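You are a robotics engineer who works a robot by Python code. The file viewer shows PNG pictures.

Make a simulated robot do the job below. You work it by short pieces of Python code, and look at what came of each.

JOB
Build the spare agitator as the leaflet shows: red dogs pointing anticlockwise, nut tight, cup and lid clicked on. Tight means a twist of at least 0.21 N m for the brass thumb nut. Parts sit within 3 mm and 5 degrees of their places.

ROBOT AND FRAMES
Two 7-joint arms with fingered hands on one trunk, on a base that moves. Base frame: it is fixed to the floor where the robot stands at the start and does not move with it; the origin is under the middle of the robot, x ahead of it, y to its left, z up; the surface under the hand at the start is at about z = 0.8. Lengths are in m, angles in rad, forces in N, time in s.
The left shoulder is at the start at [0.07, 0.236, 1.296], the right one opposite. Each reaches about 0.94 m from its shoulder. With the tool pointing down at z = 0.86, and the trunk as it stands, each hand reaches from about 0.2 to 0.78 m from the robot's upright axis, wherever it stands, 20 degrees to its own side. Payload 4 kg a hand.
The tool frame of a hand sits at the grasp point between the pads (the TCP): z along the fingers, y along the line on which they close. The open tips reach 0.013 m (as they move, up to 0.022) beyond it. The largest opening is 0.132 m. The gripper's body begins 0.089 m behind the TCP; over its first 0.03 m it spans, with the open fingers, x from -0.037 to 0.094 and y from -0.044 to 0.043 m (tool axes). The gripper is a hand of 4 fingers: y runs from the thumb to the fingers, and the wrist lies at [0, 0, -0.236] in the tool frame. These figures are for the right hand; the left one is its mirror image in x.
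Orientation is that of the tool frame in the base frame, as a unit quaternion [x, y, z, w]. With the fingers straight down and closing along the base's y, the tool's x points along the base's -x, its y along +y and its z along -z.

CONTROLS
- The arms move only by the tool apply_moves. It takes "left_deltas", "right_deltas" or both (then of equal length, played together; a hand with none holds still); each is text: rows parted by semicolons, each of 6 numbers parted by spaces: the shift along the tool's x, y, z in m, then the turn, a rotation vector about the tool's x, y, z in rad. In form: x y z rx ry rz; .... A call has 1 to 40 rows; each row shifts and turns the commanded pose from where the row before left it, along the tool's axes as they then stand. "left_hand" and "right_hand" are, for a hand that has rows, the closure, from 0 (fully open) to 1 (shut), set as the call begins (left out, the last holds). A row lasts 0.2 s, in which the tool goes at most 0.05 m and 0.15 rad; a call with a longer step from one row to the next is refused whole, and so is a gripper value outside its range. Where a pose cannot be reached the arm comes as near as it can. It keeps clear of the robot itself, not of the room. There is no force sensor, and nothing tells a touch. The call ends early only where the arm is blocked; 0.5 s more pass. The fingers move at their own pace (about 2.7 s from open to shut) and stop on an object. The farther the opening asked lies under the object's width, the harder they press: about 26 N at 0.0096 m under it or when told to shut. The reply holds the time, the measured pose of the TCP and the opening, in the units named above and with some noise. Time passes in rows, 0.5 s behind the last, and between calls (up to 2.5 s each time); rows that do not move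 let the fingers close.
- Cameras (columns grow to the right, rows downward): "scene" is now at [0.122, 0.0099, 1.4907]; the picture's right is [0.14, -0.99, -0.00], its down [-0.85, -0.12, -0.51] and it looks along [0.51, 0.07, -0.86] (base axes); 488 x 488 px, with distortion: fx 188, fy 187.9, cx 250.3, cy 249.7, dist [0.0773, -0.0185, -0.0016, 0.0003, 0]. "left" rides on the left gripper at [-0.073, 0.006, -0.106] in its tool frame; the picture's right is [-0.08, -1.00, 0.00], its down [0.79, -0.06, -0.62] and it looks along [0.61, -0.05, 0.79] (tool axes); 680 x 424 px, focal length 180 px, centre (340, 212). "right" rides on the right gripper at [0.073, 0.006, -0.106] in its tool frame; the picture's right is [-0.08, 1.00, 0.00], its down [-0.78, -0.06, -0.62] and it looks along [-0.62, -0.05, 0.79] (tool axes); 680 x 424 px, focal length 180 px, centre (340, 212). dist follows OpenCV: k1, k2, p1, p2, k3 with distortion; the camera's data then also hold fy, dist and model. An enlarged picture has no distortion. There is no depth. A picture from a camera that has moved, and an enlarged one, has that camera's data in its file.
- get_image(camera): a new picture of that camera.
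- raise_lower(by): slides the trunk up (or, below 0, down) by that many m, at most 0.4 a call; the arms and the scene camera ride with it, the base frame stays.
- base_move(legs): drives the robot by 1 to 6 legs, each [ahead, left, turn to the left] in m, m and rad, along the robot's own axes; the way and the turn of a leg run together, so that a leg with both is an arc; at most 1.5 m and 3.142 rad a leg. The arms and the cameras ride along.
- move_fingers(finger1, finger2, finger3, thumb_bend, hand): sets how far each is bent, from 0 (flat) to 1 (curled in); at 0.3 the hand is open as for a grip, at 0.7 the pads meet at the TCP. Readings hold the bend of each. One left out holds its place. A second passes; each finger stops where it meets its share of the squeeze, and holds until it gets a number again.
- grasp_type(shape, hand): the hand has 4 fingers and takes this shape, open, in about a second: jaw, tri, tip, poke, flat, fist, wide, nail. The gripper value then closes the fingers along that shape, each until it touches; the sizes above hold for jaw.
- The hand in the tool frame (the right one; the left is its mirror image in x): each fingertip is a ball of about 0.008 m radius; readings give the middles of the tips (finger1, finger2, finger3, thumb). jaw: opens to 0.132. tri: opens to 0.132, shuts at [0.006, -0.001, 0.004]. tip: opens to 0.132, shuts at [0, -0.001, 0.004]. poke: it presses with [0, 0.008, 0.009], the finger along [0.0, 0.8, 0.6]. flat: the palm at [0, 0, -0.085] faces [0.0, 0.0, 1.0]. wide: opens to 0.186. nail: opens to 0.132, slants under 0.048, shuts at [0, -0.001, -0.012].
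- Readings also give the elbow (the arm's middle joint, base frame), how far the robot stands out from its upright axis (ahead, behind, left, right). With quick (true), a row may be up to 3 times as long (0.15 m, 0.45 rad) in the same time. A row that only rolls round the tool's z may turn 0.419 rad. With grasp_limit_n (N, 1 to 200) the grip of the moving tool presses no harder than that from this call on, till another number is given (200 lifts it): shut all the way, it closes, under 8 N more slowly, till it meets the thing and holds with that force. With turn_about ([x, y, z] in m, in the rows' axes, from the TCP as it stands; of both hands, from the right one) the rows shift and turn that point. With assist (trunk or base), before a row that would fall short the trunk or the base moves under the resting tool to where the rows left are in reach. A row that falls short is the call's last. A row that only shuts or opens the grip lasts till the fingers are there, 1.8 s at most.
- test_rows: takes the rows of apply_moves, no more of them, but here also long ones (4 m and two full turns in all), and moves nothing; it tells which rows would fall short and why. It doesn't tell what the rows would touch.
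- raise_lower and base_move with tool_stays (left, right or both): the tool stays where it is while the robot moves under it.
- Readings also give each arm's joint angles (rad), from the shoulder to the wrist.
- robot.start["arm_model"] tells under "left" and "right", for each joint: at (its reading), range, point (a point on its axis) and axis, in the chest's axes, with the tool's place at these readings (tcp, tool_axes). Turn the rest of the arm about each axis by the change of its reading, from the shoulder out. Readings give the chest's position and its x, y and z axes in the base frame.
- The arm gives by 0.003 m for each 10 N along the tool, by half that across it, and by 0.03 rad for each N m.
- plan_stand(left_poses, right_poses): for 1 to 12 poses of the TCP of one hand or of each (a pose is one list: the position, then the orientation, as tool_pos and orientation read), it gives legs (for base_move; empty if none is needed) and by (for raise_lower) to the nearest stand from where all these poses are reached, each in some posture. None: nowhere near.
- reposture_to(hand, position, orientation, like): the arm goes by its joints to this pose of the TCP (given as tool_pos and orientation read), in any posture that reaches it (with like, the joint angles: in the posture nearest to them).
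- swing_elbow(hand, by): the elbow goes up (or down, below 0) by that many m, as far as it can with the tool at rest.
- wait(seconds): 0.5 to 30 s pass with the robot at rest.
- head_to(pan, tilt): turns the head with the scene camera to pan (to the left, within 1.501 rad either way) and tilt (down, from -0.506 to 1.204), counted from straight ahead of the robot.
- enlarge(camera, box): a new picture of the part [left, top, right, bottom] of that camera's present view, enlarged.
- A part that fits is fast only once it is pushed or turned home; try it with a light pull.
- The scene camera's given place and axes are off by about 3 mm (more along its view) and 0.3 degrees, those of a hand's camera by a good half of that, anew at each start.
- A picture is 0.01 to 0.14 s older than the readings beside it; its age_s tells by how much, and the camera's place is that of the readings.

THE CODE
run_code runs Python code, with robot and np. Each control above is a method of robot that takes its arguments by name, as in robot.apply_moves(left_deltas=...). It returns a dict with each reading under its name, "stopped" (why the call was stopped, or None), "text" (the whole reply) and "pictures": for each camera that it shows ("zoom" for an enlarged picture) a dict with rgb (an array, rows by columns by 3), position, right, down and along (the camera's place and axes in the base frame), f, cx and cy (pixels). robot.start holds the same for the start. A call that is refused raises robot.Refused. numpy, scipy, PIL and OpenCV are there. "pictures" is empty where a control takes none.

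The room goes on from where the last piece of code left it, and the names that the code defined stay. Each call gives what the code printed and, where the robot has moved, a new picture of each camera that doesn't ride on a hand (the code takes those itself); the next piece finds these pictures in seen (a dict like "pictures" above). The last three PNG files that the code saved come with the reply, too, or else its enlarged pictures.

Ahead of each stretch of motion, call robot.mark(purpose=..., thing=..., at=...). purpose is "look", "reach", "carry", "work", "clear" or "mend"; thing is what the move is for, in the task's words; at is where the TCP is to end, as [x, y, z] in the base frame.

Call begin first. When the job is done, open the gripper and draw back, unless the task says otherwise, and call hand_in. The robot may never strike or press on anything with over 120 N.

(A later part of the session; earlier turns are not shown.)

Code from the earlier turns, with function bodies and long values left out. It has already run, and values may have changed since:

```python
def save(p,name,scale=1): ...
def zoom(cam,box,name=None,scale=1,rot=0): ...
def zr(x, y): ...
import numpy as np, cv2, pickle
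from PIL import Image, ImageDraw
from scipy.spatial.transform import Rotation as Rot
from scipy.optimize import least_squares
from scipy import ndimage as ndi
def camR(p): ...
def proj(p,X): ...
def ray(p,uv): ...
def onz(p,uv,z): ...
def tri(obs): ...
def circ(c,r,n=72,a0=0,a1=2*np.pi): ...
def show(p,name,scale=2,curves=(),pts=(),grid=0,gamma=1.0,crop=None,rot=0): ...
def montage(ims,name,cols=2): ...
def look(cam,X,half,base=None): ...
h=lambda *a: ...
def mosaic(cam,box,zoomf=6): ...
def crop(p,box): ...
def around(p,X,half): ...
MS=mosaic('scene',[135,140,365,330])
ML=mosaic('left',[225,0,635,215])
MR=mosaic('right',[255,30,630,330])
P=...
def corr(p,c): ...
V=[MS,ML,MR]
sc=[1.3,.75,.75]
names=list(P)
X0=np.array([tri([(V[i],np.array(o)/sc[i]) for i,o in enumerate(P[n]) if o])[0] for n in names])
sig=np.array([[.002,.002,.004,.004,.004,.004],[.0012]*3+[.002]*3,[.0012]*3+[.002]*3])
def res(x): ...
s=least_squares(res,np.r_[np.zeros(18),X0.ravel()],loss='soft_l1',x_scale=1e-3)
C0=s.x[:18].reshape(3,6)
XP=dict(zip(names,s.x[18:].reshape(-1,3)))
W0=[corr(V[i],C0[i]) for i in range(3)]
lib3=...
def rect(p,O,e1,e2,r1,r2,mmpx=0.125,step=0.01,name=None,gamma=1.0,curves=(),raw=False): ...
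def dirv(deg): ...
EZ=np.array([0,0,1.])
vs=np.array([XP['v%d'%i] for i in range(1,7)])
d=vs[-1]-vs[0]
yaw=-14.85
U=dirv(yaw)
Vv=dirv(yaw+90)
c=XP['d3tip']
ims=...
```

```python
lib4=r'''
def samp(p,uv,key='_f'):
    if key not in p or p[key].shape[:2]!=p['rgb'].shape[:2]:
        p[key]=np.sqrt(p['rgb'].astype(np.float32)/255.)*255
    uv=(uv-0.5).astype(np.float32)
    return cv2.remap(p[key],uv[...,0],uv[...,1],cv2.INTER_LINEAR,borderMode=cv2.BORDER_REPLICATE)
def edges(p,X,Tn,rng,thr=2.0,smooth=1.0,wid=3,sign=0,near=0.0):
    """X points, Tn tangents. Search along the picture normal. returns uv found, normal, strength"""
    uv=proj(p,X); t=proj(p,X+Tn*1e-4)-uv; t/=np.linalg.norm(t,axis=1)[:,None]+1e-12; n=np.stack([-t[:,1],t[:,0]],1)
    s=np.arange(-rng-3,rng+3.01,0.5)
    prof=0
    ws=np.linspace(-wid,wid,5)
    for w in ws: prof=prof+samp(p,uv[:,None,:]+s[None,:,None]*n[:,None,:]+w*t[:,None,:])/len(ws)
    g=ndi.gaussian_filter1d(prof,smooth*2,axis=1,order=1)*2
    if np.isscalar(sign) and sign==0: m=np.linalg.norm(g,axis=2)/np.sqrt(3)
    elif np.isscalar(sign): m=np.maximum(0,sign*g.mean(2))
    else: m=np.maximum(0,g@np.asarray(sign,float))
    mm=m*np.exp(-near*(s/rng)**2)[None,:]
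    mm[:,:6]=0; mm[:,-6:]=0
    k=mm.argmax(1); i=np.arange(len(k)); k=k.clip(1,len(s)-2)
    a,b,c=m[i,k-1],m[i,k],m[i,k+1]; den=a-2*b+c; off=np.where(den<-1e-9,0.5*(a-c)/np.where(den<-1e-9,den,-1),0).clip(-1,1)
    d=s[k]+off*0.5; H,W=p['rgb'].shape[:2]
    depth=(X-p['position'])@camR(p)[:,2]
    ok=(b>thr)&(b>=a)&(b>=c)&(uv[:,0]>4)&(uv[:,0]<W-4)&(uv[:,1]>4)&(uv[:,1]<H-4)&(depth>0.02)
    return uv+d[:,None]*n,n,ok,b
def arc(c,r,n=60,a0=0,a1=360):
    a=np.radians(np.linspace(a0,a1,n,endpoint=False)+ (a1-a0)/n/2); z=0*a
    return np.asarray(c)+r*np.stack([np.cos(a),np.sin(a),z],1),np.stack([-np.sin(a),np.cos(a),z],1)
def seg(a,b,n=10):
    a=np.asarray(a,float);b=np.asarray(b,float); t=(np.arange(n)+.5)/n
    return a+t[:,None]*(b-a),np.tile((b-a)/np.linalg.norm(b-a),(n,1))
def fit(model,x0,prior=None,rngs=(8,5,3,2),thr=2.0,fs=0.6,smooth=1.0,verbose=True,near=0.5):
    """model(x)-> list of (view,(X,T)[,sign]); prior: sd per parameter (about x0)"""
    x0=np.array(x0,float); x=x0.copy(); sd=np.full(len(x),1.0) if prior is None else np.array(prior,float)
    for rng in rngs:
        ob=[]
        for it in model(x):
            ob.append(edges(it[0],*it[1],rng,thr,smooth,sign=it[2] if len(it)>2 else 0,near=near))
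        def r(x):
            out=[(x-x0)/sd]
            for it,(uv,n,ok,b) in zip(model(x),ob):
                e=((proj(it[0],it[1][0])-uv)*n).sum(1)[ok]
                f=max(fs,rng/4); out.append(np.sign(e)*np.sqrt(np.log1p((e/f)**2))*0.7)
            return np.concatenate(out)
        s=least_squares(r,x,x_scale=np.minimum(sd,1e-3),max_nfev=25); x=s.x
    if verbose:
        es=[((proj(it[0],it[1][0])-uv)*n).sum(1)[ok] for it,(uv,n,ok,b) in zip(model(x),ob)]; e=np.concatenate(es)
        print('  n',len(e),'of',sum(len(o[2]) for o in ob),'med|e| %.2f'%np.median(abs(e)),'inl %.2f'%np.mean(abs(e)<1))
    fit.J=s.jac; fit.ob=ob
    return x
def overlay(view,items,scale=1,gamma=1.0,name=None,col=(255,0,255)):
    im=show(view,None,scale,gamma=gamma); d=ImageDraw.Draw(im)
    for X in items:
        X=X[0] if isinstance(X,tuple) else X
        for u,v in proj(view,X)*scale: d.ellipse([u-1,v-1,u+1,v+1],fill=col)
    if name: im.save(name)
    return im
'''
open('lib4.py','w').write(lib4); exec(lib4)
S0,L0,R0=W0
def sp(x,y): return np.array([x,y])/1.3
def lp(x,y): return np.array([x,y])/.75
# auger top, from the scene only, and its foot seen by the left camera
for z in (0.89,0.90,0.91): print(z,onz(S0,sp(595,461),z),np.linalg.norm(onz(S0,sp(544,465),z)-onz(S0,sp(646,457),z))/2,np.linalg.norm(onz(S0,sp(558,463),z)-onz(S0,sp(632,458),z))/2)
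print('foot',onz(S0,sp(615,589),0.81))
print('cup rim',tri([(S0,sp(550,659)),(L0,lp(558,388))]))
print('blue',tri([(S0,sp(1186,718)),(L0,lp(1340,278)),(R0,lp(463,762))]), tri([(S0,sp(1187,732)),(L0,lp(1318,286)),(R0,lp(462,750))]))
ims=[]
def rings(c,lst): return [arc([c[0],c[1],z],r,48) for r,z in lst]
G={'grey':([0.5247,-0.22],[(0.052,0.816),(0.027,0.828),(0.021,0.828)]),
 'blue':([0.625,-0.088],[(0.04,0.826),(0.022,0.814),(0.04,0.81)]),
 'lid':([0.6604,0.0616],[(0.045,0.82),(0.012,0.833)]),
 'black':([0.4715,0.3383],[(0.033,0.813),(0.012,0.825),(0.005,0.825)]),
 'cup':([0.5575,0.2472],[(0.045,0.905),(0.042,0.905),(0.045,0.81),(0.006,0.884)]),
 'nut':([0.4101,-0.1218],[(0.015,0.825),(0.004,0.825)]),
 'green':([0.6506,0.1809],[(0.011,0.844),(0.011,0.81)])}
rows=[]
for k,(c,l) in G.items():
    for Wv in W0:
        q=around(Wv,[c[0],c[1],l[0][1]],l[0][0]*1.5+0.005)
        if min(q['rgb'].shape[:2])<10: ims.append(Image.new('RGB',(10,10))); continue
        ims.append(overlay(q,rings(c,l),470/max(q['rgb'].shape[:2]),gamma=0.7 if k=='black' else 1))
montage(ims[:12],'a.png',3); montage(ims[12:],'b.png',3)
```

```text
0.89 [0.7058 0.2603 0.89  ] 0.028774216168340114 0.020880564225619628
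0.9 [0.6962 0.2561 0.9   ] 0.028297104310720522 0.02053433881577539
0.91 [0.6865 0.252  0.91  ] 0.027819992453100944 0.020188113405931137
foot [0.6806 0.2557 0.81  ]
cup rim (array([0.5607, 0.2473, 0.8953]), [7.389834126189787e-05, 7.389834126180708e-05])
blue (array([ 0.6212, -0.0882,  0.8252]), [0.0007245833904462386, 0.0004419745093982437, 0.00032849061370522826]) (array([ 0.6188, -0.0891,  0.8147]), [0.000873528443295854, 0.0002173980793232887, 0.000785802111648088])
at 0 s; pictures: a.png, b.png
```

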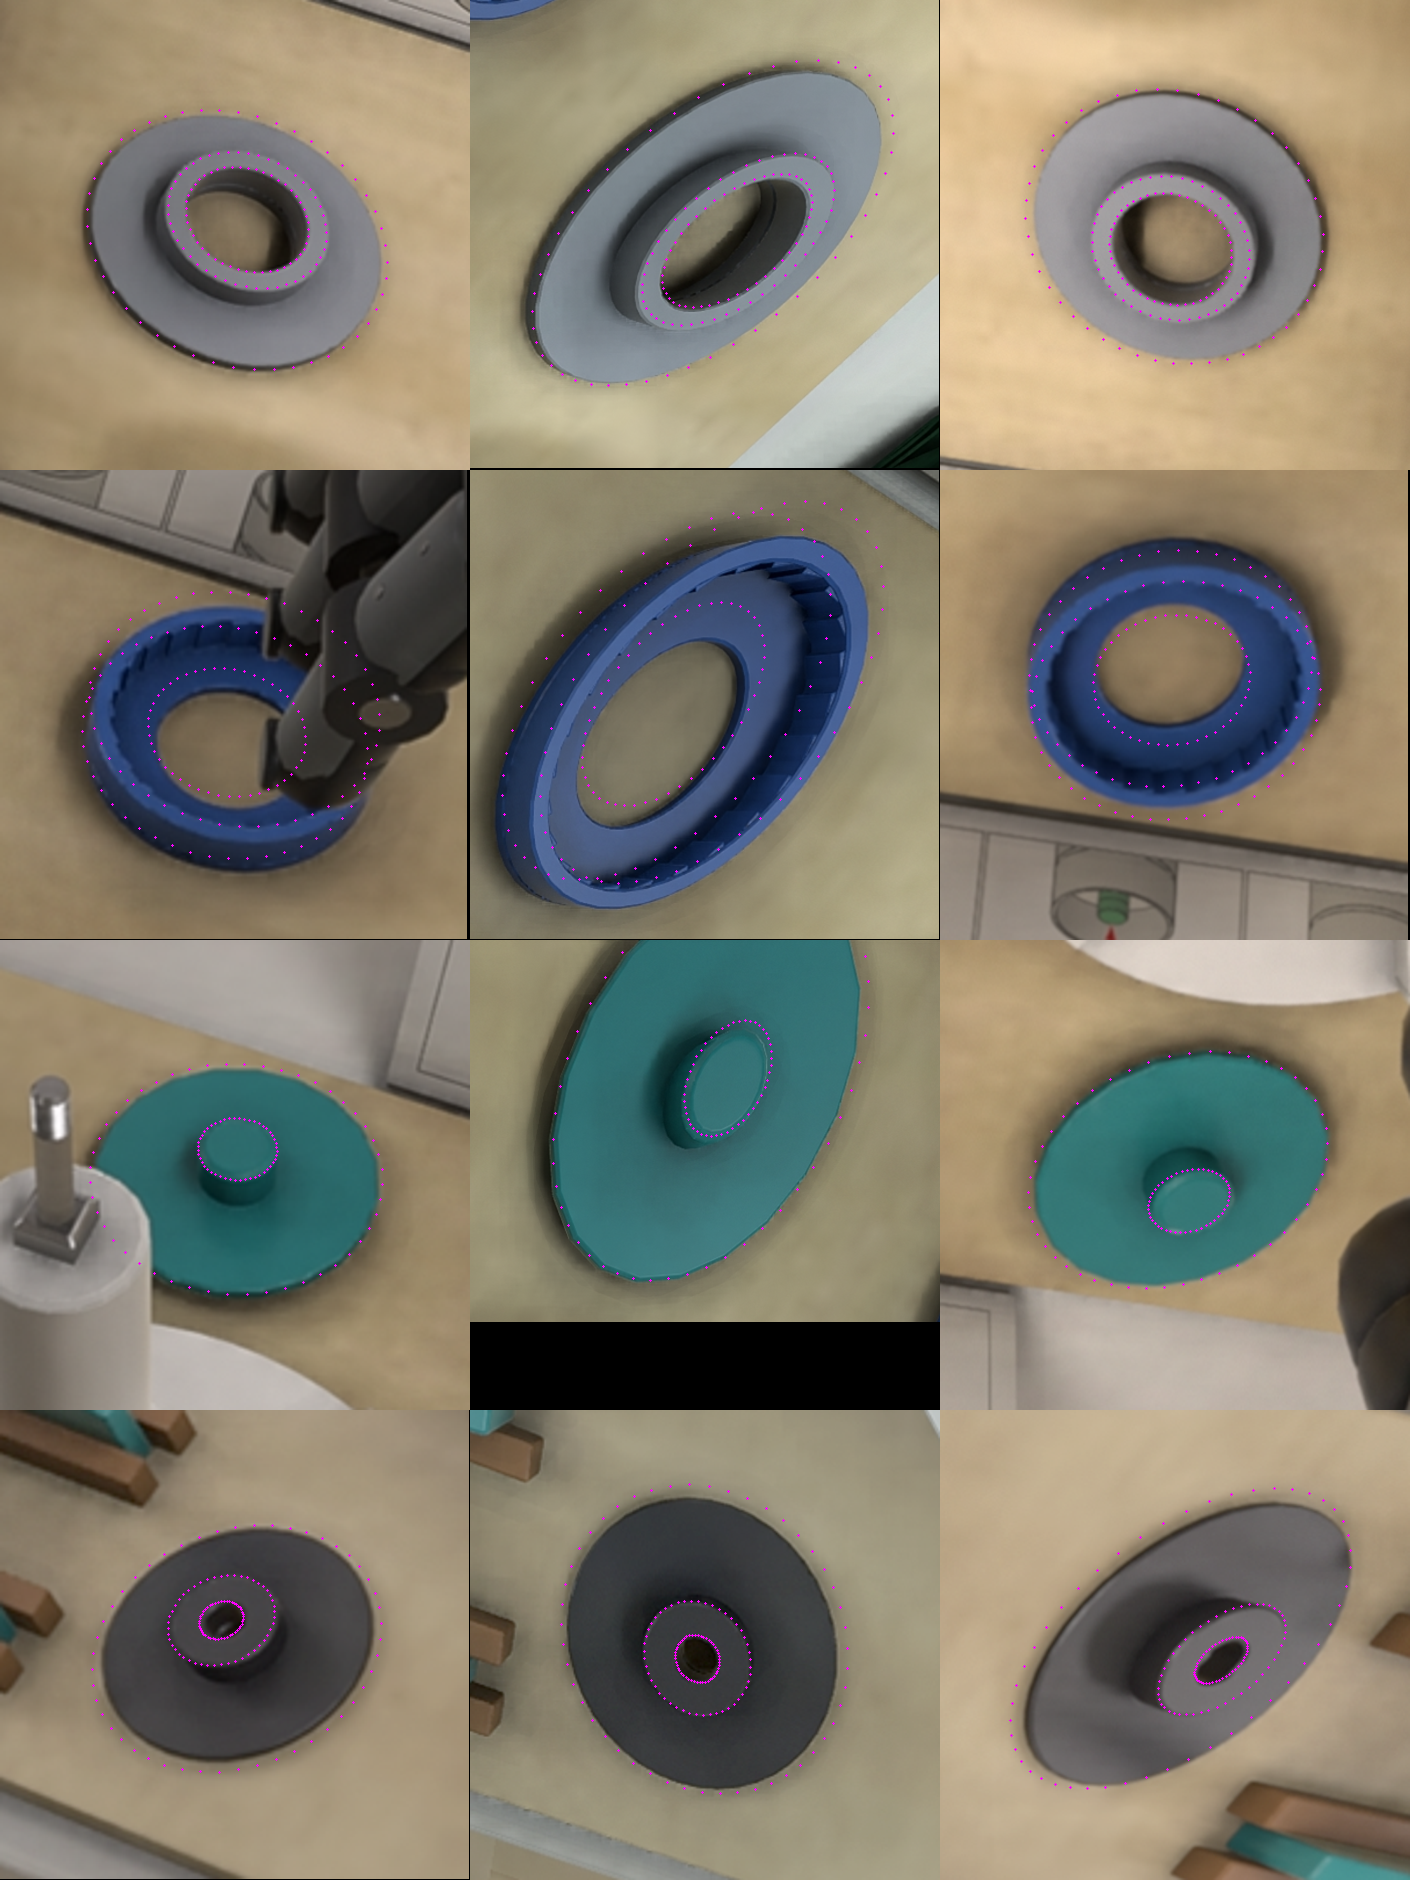

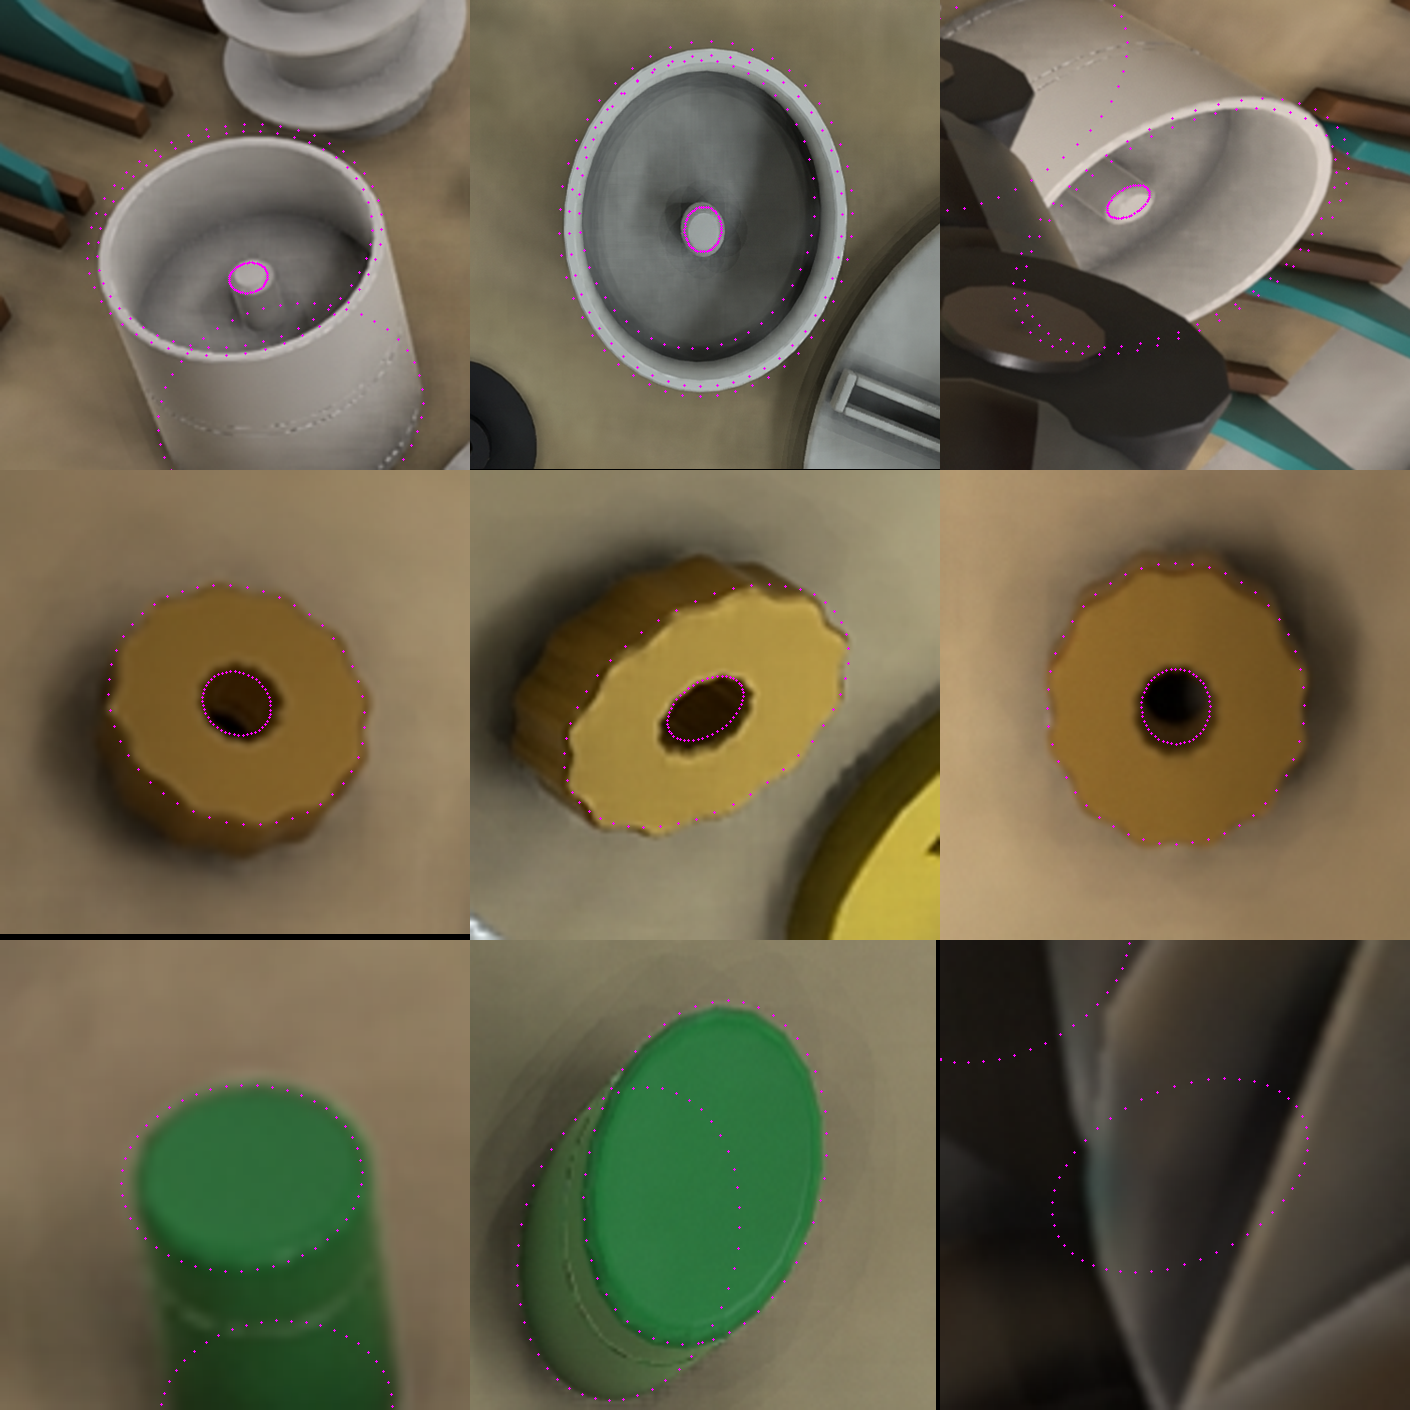

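```python
def slotlines(cx,cy,yaw,zt,which=range(6),hw=0.0041,ow=0.0068,r0=0.04,r1=0.1025,r2=0.1065,n=14):
    out=[]
    for k in which:
        e=dirv(yaw+60*k); t=np.cross(EZ,e); c=np.array([cx,cy,zt])
        for s in(-1,1):
            out.append(seg(c+e*r0+t*s*hw,c+e*(r1-0.003)+t*s*hw,n))
        out.append(seg(c+e*r1-t*hw*.6,c+e*r1+t*hw*.6,5))
    return np.vstack([o[0] for o in out]),np.vstack([o[1] for o in out])
class Par:
    def __init__(s): s.n=[];s.x=[];s.sd=[]
    def add(s,name,v,sd):
        v=np.atleast_1d(np.array(v,float)); sd=np.broadcast_to(sd,v.shape); s.n.append((name,len(s.x),len(v))); s.x+=list(v); s.sd+=list(sd)
    def d(s,x): return {n:(x[i:i+k] if k>1 else x[i]) for n,i,k in s.n}
for m in (MS,ML,MR): samp(m,np.zeros((1,1,2)))
def corrf(p,c):
    q=corr(p,c[:6]); 
    if len(c)>6: q['f']=p['f']*(1+c[6])
    return q
pp=Par()
for i,k in enumerate('SLR'): pp.add('c'+k,np.r_[C0[i],0],[.003]*3+[.003]*3+[.003])
pp.add('base',[0.481,0.083,15.1,0.846,0.0041,0.1025],[.01,.01,2,.01,.001,.003])
pp.add('disc',[0.836,0.11],.01); pp.add('hub',[0.916,0.033],.01); pp.add('stud',[1.065,0.003],.005)
R_={'grey':([0.5235,-0.2195],[(0.050,0.816),(0.028,0.828),(0.0205,0.828)]),
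 'blue':([0.6205,-0.0885],[(0.039,0.826),(0.0205,0.814)]),
 'lid':([0.6604,0.0616],[(0.044,0.82)]),
 'black':([0.4715,0.3383],[(0.031,0.814),(0.005,0.825)]),
 'cup':([0.559,0.2472],[(0.044,0.897)]),
 'nut':([0.4101,-0.1218],[(0.0046,0.825)]),
 'cam':([0.391,-0.1891],[(0.0325,0.819),(0.0047,0.833)]),
 'green':([0.6506,0.1809],[(0.0105,0.844)])}
for k,(c,l) in R_.items(): pp.add(k,np.r_[c,np.ravel(l)],.01)
vis={'grey':'SLR','blue':'SLR','lid':'SLR','black':'SLR','cup':'SLR','nut':'SLR','cam':'SLR','green':'SL'}
def model(x):
    d=pp.d(x); Wv={k:corrf(m,d['c'+k]) for k,m in zip('SLR',(MS,ML,MR))}; out=[]; b=d['base']
    for k,wh in (('S',(1,2,3,4,5)),('L',(0,1,2,5)),('R',(2,3,4,5))):
        out.append((Wv[k],slotlines(b[0],b[1],b[2],b[3],wh,hw=b[4],r1=b[5],r0=0.05)))
        out.append((Wv[k],arc([b[0],b[1],d['disc'][0]],d['disc'][1],90)))
        out.append((Wv[k],arc([b[0],b[1],d['hub'][0]],d['hub'][1],40)))
    out.append((Wv['L'],arc([b[0],b[1],d['stud'][0]],d['stud'][1],20)))
    out.append((Wv['S'],arc([b[0],b[1],d['stud'][0]],d['stud'][1],20)))
    for k in R_:
        v=d[k]
        for r,z in v[2:].reshape(-1,2):
            for c in vis[k]: out.append((Wv[c],arc([v[0],v[1],z],r,40 if r>0.01 else 20)))
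    return out
import time;t0=time.time()
x=fit(model,pp.x,pp.sd,rngs=(5,3,2))
D=pp.d(x)
for k,v in D.items(): print(k,v)
print(time.time()-t0)
m=model(x)
S0,L0,R0=[corrf(mm,D['c'+k]) for k,mm in zip('SLR',(MS,ML,MR))]
overlay(S0,[i[1] for i in m if i[0]['cam']=='scene'],1.4,name='a.png'); overlay(crop(L0,[300,0,2200,1250]),[i[1] for i in m if i[0]['cam']=='left'],1,name='b.png')
```

```text
n 1553 of 2199 med|e| 0.13 inl 0.99
cS [-0.0011 -0.0016 -0.0016  0.0031  0.0007 -0.0016 -0.0005]
cL [ 0.0002 -0.0022  0.0028 -0.0004 -0.0005  0.0025 -0.0002]
cR [ 0.0004  0.0001 -0.0024 -0.0035  0.0037 -0.0027  0.0002]
base [ 0.4812  0.0827 15.0641  0.8475  0.004   0.1034]
disc [0.8347 0.1101]
hub [0.913  0.0337]
stud [1.0658 0.003 ]
grey [ 0.5241 -0.2198  0.0501  0.8175  0.0279  0.8295  0.0206  0.8295]
blue [ 0.6192 -0.0895  0.04    0.8273  0.0205  0.8152]
lid [0.6594 0.0613 0.0436 0.8208]
black [0.4719 0.3378 0.0312 0.8129 0.0043 0.8232]
cup [0.5609 0.2473 0.0442 0.8954]
nut [ 0.4103 -0.1227  0.0045  0.8259]
cam [ 0.3912 -0.1899  0.0325  0.82    0.0044  0.8342]
green [0.6511 0.1801 0.0109 0.8436]
77.21117043495178
at 0 s; pictures: a.png, b.png
```

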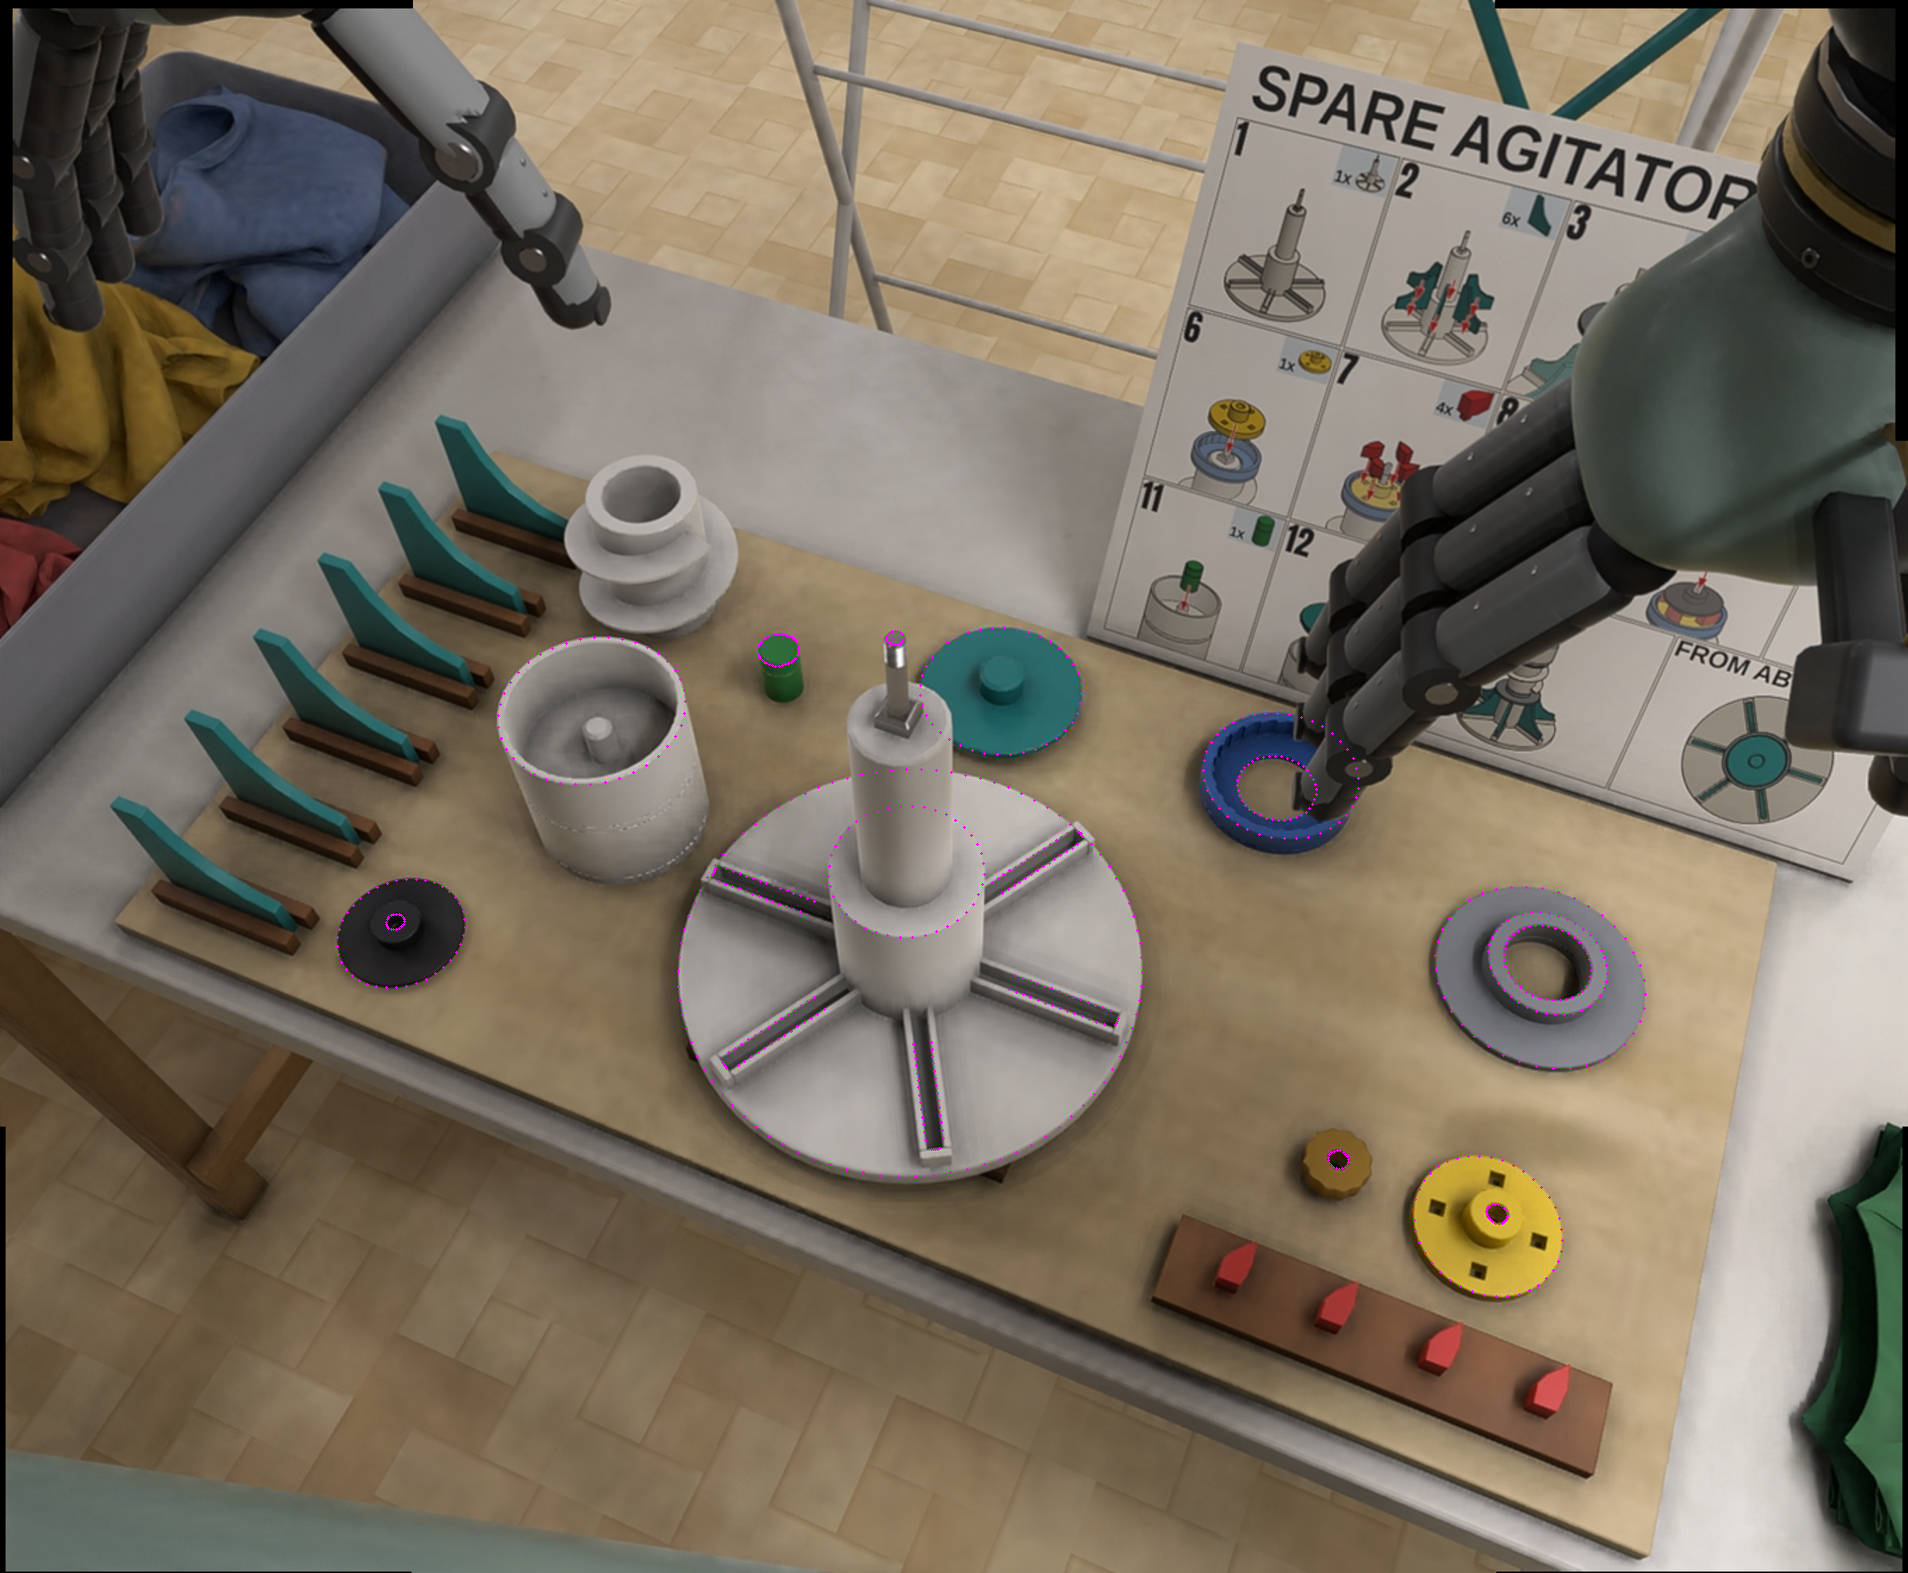

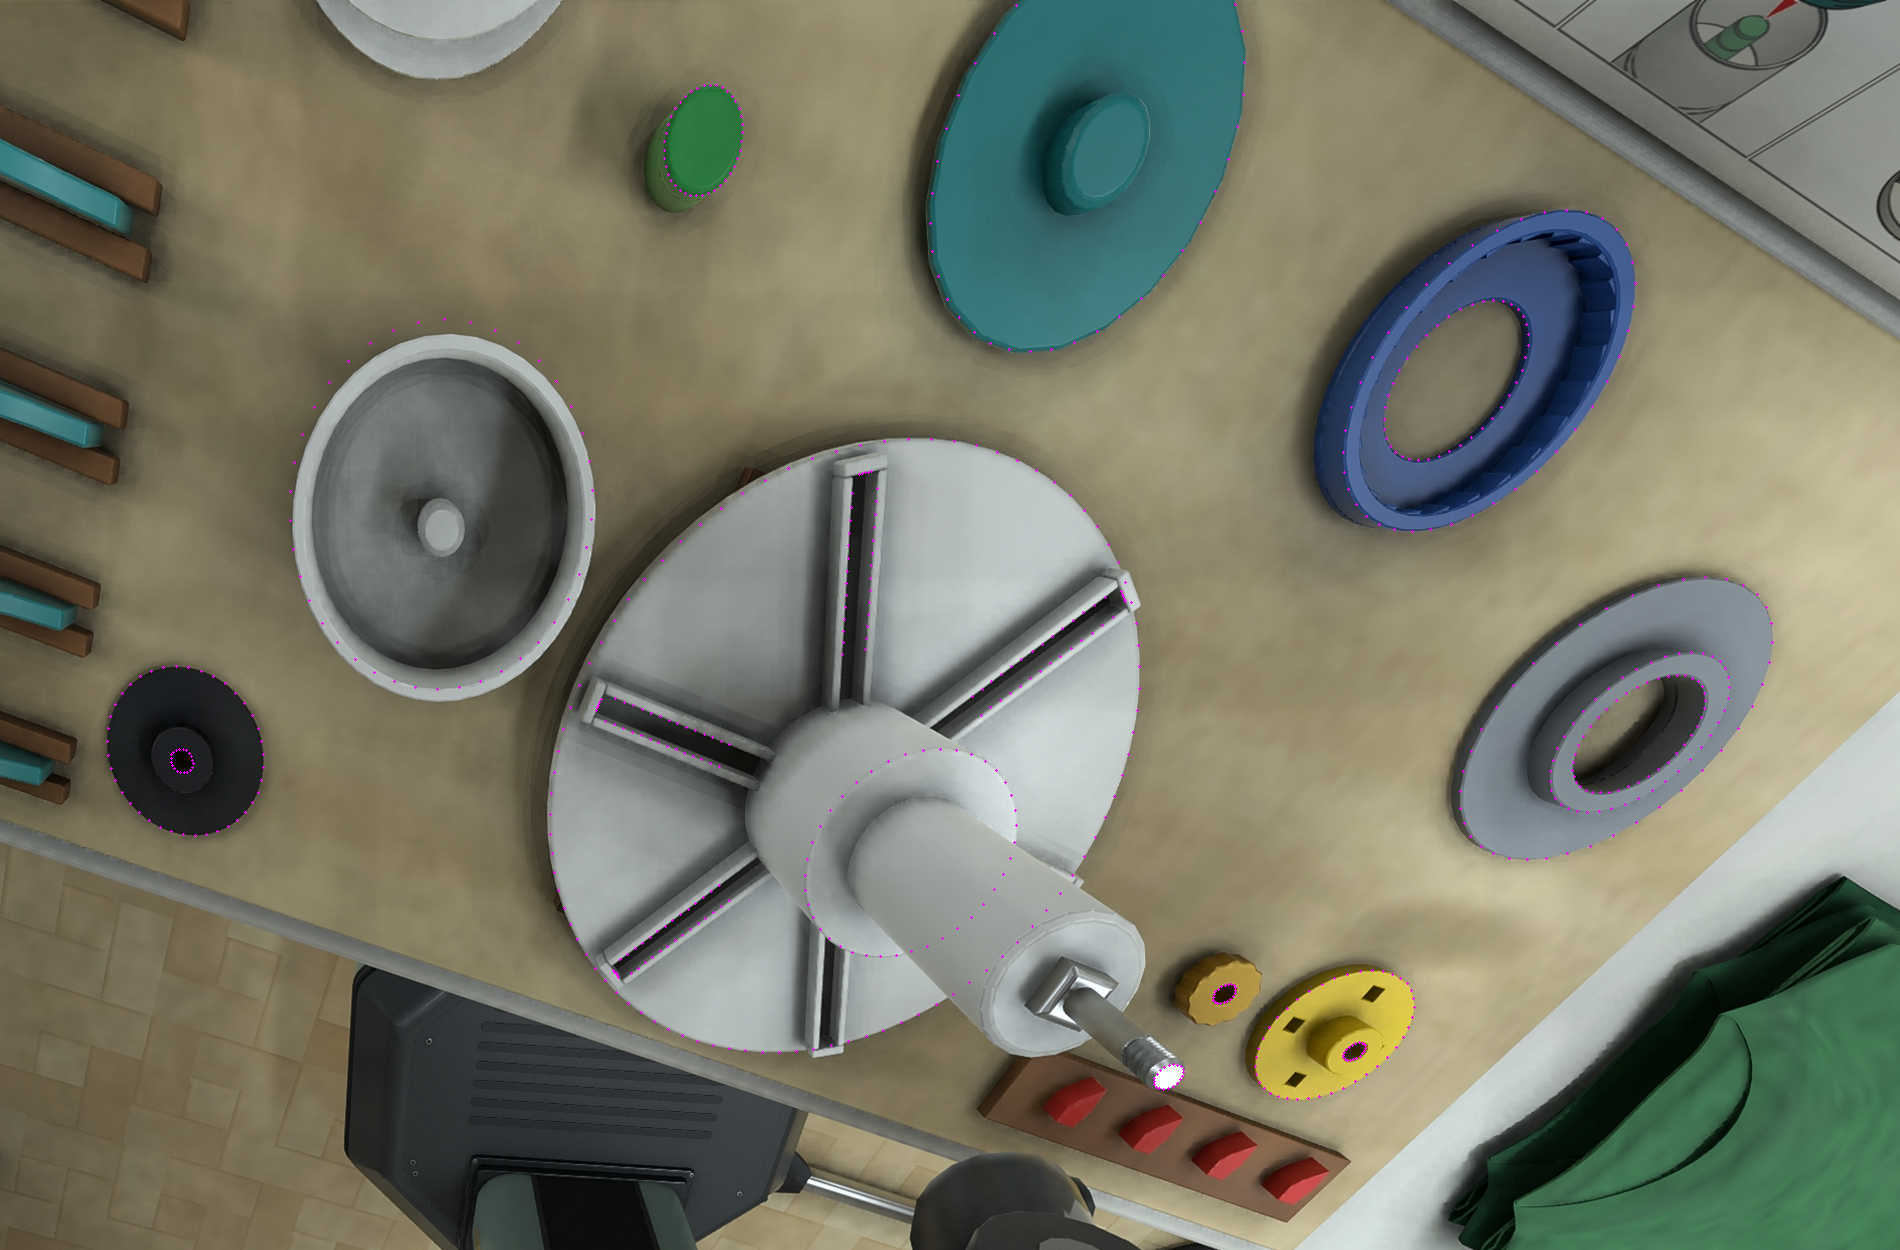

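```python
lib5=r'''
AM=robot.start['arm_model']
def rodr(a,t):
    K=np.array([[0,-a[2],a[1]],[a[2],0,-a[0]],[-a[1],a[0],0]]); return np.eye(3)+np.sin(t)*K+(1-np.cos(t))*K@K
ARM={h:dict(at=np.array(m['at']),rng=np.array(m['range']),pt=np.array(m['point']),ax=np.array([np.array(a)/np.linalg.norm(a) for a in m['axis']]),tcp=np.array(m['tcp']),R=Rot.from_matrix(np.array(m['tool_axes']).T).as_matrix()) for h,m in AM.items()}
def chest(st): return np.array(st['chest position']),np.array(st['chest axes']).T
def fk(h,q,ch):
    a=ARM[h]; R=ch[1].copy(); p=ch[0].copy(); pts=[];axs=[]
    for i in range(7):
        pts.append(R@a['pt'][i]+p); axs.append(R@a['ax'][i])
        Ri=rodr(a['ax'][i],q[i]-a['at'][i]); p=p+R@(a['pt'][i]-Ri@a['pt'][i]); R=R@Ri
    return R@a['tcp']+p,R@a['R'],np.array(pts),np.array(axs)
def ik(h,P,Rt,q0,ch,it=60,mid=0.02,margin=0.0):
    q=np.array(q0,float); lo,hi=ARM[h]['rng'].T; lo=lo+margin; hi=hi-margin
    for k in range(it):
        p,R,pts,axs=fk(h,q,ch); e=np.r_[P-p,0.3*Rot.from_matrix(Rt@R.T).as_rotvec()]
        J=np.vstack([np.cross(axs,p-pts).T,0.3*axs.T]); free=np.ones(7,bool)
        u=(q-(lo+hi)/2)/((hi-lo)/2); g=-mid*u**5*(k<it-10)
        for _ in range(3):
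            Jf=J*free; Ji=Jf.T@np.linalg.inv(Jf@Jf.T+1e-4*np.eye(6)); dq=Ji@e+(np.eye(7)-Ji@Jf)@(g*free)
            bad=((q+dq>hi)&(q>=hi-1e-6))|((q+dq<lo)&(q<=lo+1e-6))
            if not (bad&free).any(): break
            free&=~bad
        q=np.clip(q+dq*min(1,0.3/max(1e-9,abs(dq).max())),lo,hi)
    p,R,pts,axs=fk(h,q,ch)
    return q,np.linalg.norm(P-p),np.linalg.norm(Rot.from_matrix(Rt@R.T).as_rotvec()),pts
def ori(h,camdeg,tilt=0.0):
    """camera side toward the heading camdeg; wrist leaning toward that side by tilt degrees"""
    o=dirv(camdeg); t=np.radians(tilt); z=-np.cos(t)*EZ-np.sin(t)*o; x=np.cos(t)*o-np.sin(t)*EZ
    if h=='left': x=-x
    return np.array([x,np.cross(z,x),z]).T
def pose(st,h): return np.array(st[h+'_tool_pos']),Rot.from_quat(st[h+'_orientation']).as_matrix()
'''
open('lib5.py','w').write(lib5); exec(lib5)
st=robot.start; ch=chest(st)
for h_ in('left','right'): print(fk(h_,st[h_+'_joint angles'],ch)[0],st[h_+'_tool_pos'])
AX=np.array([0.4812,0.0827,0]); 
def track(h,q,P0,a0,P1,a1,tilt,ch,n=12):
    for s in np.linspace(0,1,n)[1:]:
        q,ep,er,pts=ik(h,P0+(P1-P0)*s,ori(h,a0+(a1-a0)*s,tilt),q,ch,it=25,mid=0.05)
    return q,ep,er,pts
for dz,dx in((0,0),(-0.1,0),(0,0.08),(0.1,0.08)):
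    c2=(ch[0]+[dx,0,dz],ch[1]); print('dz',dz,'dx',dx)
    for i in (5,0):
        Pk=vs[i]-Vv*0.023; Pk[2]=0.846
        qk,ep,er,pts=track('left',st['left_joint angles'],np.array(st['left_tool_pos']),0,Pk,255,10,c2)
        print(' pick',i,qk.round(2),round(ep,4),round(er,3),pts[3].round(2))
    for a in (315,255,195,135,75,15,-45):
        Pp=AX+dirv(a)*0.065; Pp[2]=0.872
        q,ep,er,pts=track('left',qk,Pk,255,Pp,a,10,c2); print('  slot',a,q.round(2),round(ep,4),round(er,3),pts[3].round(2))
```

```text
[0.5047 0.258  1.1797] [0.5085, 0.2586, 1.1778]
[ 0.3872 -0.1254  1.1647] [0.3913, -0.1258, 1.1616]
dz 0 dx 0
 pick 5 [ 1.35  0.06 -2.57  0.13 -1.01  0.77  1.78] 0.0218 0.049 [0.4  0.24 1.2 ]
 pick 0 [ 1.45  1.09 -1.86  1.75 -1.25 -0.29  1.96] 0.0 0.0 [0.25 0.53 1.26]
  slot 315 [ 1.39 -0.4  -2.4   0.27 -1.47  0.72  3.  ] 0.0489 0.117 [0.37 0.08 1.22]
  slot 255 [ 1.59  0.05 -1.96  1.61 -1.35 -0.05  2.87] 0.0 0.0 [0.42 0.23 1.29]
  slot 195 [ 1.61  0.28 -2.01  2.03 -1.24 -0.31  1.99] 0.0 0.0 [0.41 0.3  1.3 ]
  slot 135 [ 1.46  0.69 -1.84  2.08 -1.16 -0.33  0.54] 0.0 0.0 [0.35 0.44 1.26]
  slot 75 [ 1.5   0.65 -1.83  1.73 -1.15  0.01 -0.77] 0.0 0.0 [0.36 0.42 1.27]
  slot 15 [ 1.6   0.27 -2.03  1.32 -1.18  0.31 -1.82] 0.0 0.0 [0.41 0.3  1.29]
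  slot -45 [ 1.7  -0.02 -2.21  1.29 -1.13  0.38 -2.61] 0.0 0.0 [0.42 0.2  1.32]
dz -0.1 dx 0
 pick 5 [ 1.65  0.16 -2.57  0.5  -1.07  0.71  1.83] 0.0103 0.024 [0.42 0.28 1.2 ]
 pick 0 [ 1.84  1.12 -2.05  1.89 -1.39 -0.12  2.05] 0.0 0.0 [0.24 0.54 1.23]
  slot 315 [ 1.67 -0.4  -2.57  0.46 -1.47  1.24  3.  ] 0.0681 0.296 [0.38 0.08 1.2 ]
  slot 255 [ 1.87  0.06 -1.97  1.75 -1.32  0.2   2.95] 0.0 0.0 [0.41 0.23 1.29]
  slot 195 [ 1.92  0.28 -2.    2.17 -1.2  -0.05  2.1 ] 0.0 0.0 [0.4 0.3 1.3]
  slot 135 [ 1.81  0.69 -1.91  2.22 -1.18 -0.08  0.71] 0.0 0.0 [0.35 0.44 1.25]
  slot 75 [ 1.78  0.67 -1.91  1.86 -1.18  0.21 -0.64] 0.0 0.0 [0.36 0.43 1.25]
  slot 15 [ 1.85  0.29 -2.09  1.46 -1.2   0.48 -1.73] 0.0 0.0 [0.4  0.31 1.27]
  slot -45 [ 1.94 -0.01 -2.22  1.43 -1.13  0.55 -2.55] 0.0 0.0 [0.4  0.21 1.3 ]
dz 0 dx 0.08
 pick 5 [ 1.43  0.48 -1.83  0.85 -1.27 -0.06  1.71] 0.0 0.0 [0.47 0.37 1.24]
 pick 0 [ 1.41  1.27 -1.86  2.01 -1.26 -0.39  2.04] 0.0 0.0 [0.28 0.56 1.27]
  slot 315 [ 1.33 -0.4  -2.57  0.23 -1.47  1.05  3.  ] 0.0957 0.289 [0.45 0.08 1.2 ]
  slot 255 [ 1.47  0.1  -1.85  1.81 -1.47 -0.16  3.  ] 0.0108 0.045 [0.5  0.24 1.25]
  slot 195 [ 1.64  0.17 -2.08  2.25 -1.25 -0.38  2.3 ] 0.0 0.0 [0.5  0.27 1.3 ]
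  slot 135 [ 1.44  0.71 -1.89  2.32 -1.2  -0.47  0.74] 0.0 0.0 [0.43 0.44 1.25]
  slot 75 [ 1.43  0.76 -1.79  2.02 -1.18 -0.13 -0.61] 0.0 0.0 [0.42 0.45 1.25]
  slot 15 [ 1.58  0.42 -1.95  1.68 -1.21  0.14 -1.62] 0.0 0.0 [0.48 0.35 1.29]
  slot -45 [ 1.68  0.08 -2.1   1.62 -1.18  0.2  -2.41] 0.0 0.0 [0.5  0.24 1.32]
dz 0.1 dx 0.08
 pick 5 [ 1.19  0.27 -1.63  0.34 -1.14 -0.14  1.39] 0.0 0.0 [0.47 0.3  1.27]
 pick 0 [ 1.02  1.17 -1.68  1.79 -1.05 -0.5   1.87] 0.0 0.0 [0.29 0.54 1.31]
  slot 315 [ 1.05 -0.13 -1.45  0.57 -1.47 -0.39  3.  ] 0.0683 0.098 [0.45 0.16 1.23]
  slot 255 [ 1.27  0.06 -1.94  1.63 -1.39 -0.36  2.94] 0.0 0.0 [0.48 0.23 1.28]
  slot 195 [ 1.25  0.27 -2.01  2.   -1.3  -0.66  2.02] 0.0 0.0 [0.47 0.3  1.27]
  slot 135 [ 1.    0.75 -1.68  2.08 -1.12 -0.68  0.37] 0.0 0.0 [0.38 0.45 1.24]
  slot 75 [ 1.12  0.72 -1.68  1.81 -1.11 -0.29 -0.84] 0.0 0.0 [0.4  0.44 1.27]
  slot 15 [ 1.32  0.37 -1.89  1.46 -1.18 -0.02 -1.79] 0.0 0.0 [0.47 0.33 1.3 ]
  slot -45 [ 1.43  0.05 -2.1   1.4  -1.16  0.04 -2.55] 0.0 0.0 [0.49 0.23 1.33]
at 0 s; pictures: none, as the robot has not moved
```

```python
def chest_at(x,y,th,dz):
    R=Rot.from_euler('z',th,degrees=True).as_matrix(); return (np.array([x,y,0])+R@np.array([0.0014,0,0])+[0,0,1.2962+dz],R@ch[1])
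def mg(h,q): lo,hi=ARM[h]['rng'].T; m=np.minimum(q-lo,hi-q); return '%.2f(j%d)'%(m.min(),m.argmin()+1)
for (x,y,th,dz) in((0,0,-15,0),(0.02,-0.01,-15,0),(0.02,0.03,-15,0),(0.06,-0.03,0,0),(0.03,-0.04,-15,0),(0.03,-0.04,-15,0.05),(0.05,-0.02,-8,0)):
    c2=chest_at(x,y,th,dz); s='%s '%((x,y,th,dz),)
    for i in (5,0):
        Pk=vs[i]-Vv*0.023; Pk[2]=0.846
        qk,ep,er,pts=track('left',st['left_joint angles'],np.array(st['left_tool_pos']),0,Pk,255,10,c2,8)
        s+=' pick%d %s e%.3f q4 %.2f|'%(i,mg('left',qk),ep,qk[3])
    for a in (255,-45):
        Pp=AX+dirv(a)*0.065; Pp[2]=0.872
        q,ep,er,pts=track('left',qk,Pk,255,Pp,a,10,c2,10); s+=' slot%d %s q7 %.2f e%.3f|'%(a,mg('left',q),q[6],ep)
    for Pp in ([0.619,-0.09,0.82],[0.481,0.083,1.03]):
        q,ep,er,pts=track('right',st['right_joint angles'],np.array(st['right_tool_pos']),180,np.array(Pp),180,0,c2,6); s+=' R %s q4 %.2f e%.3f|'%(mg('right',q),q[3],ep)
    print(s)
show(zoom('left',[200,80,560,400]),'a.png',2); show(zoom('scene',[60,220,460,400]),'b.png',2); show(zoom('right',[200,0,560,120]),'c.png',2)
```

```text
(0, 0, -15, 0)  pick5 0.23(j5) e0.000 q4 0.54| pick0 0.27(j5) e0.000 q4 1.91| slot255 0.00(j5) q7 3.00 e0.001| slot-45 0.22(j5) q7 -2.53 e0.000| R 0.00(j2) q4 0.60 e0.004| R 0.00(j2) q4 1.11 e0.001|
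(0.02, -0.01, -15, 0)  pick5 0.24(j5) e0.000 q4 0.77| pick0 0.29(j5) e0.000 q4 1.95| slot255 0.00(j5) q7 3.00 e0.007| slot-45 0.19(j5) q7 -2.49 e0.000| R 0.01(j2) q4 0.52 e0.000| R 0.00(j2) q4 1.19 e0.001|
(0.02, 0.03, -15, 0)  pick5 0.22(j5) e0.000 q4 0.83| pick0 0.25(j5) e0.000 q4 2.01| slot255 0.00(j5) q7 3.00 e0.009| slot-45 0.23(j5) q7 -2.45 e0.000| R 0.14(j2) q4 0.64 e0.000| R 0.09(j2) q4 1.43 e0.000|
(0.06, -0.03, 0, 0)  pick5 0.22(j5) e0.000 q4 0.53| pick0 0.25(j5) e0.000 q4 1.90| slot255 0.00(j5) q7 3.00 e0.001| slot-45 0.28(j5) q7 -2.51 e0.000| R 0.40(j5) q4 1.28 e0.000| R 0.26(j2) q4 1.66 e0.000|
(0.03, -0.04, -15, 0)  pick5 0.26(j5) e0.000 q4 0.82| pick0 0.33(j5) e0.000 q4 1.93| slot255 0.00(j5) q7 3.00 e0.008| slot-45 0.16(j5) q7 -2.51 e0.000| R 0.00(j2) q4 0.63 e0.002| R 0.00(j2) q4 1.23 e0.012|
(0.03, -0.04, -15, 0.05)  pick5 0.32(j5) e0.000 q4 0.65| pick0 0.49(j5) e0.000 q4 1.84| slot255 0.00(j7) q7 3.00 e0.000| slot-45 0.20(j5) q7 -2.57 e0.000| R 0.00(j2) q4 0.71 e0.037| R 0.00(j2) q4 1.21 e0.012|
(0.05, -0.02, -8, 0)  pick5 0.23(j5) e0.000 q4 0.81| pick0 0.28(j5) e0.000 q4 1.97| slot255 0.00(j5) q7 3.00 e0.009| slot-45 0.24(j5) q7 -2.46 e0.000| R 0.34(j2) q4 1.04 e0.000| R 0.12(j2) q4 1.52 e0.000|
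at 0 s; pictures: a.png, b.png, c.png
```

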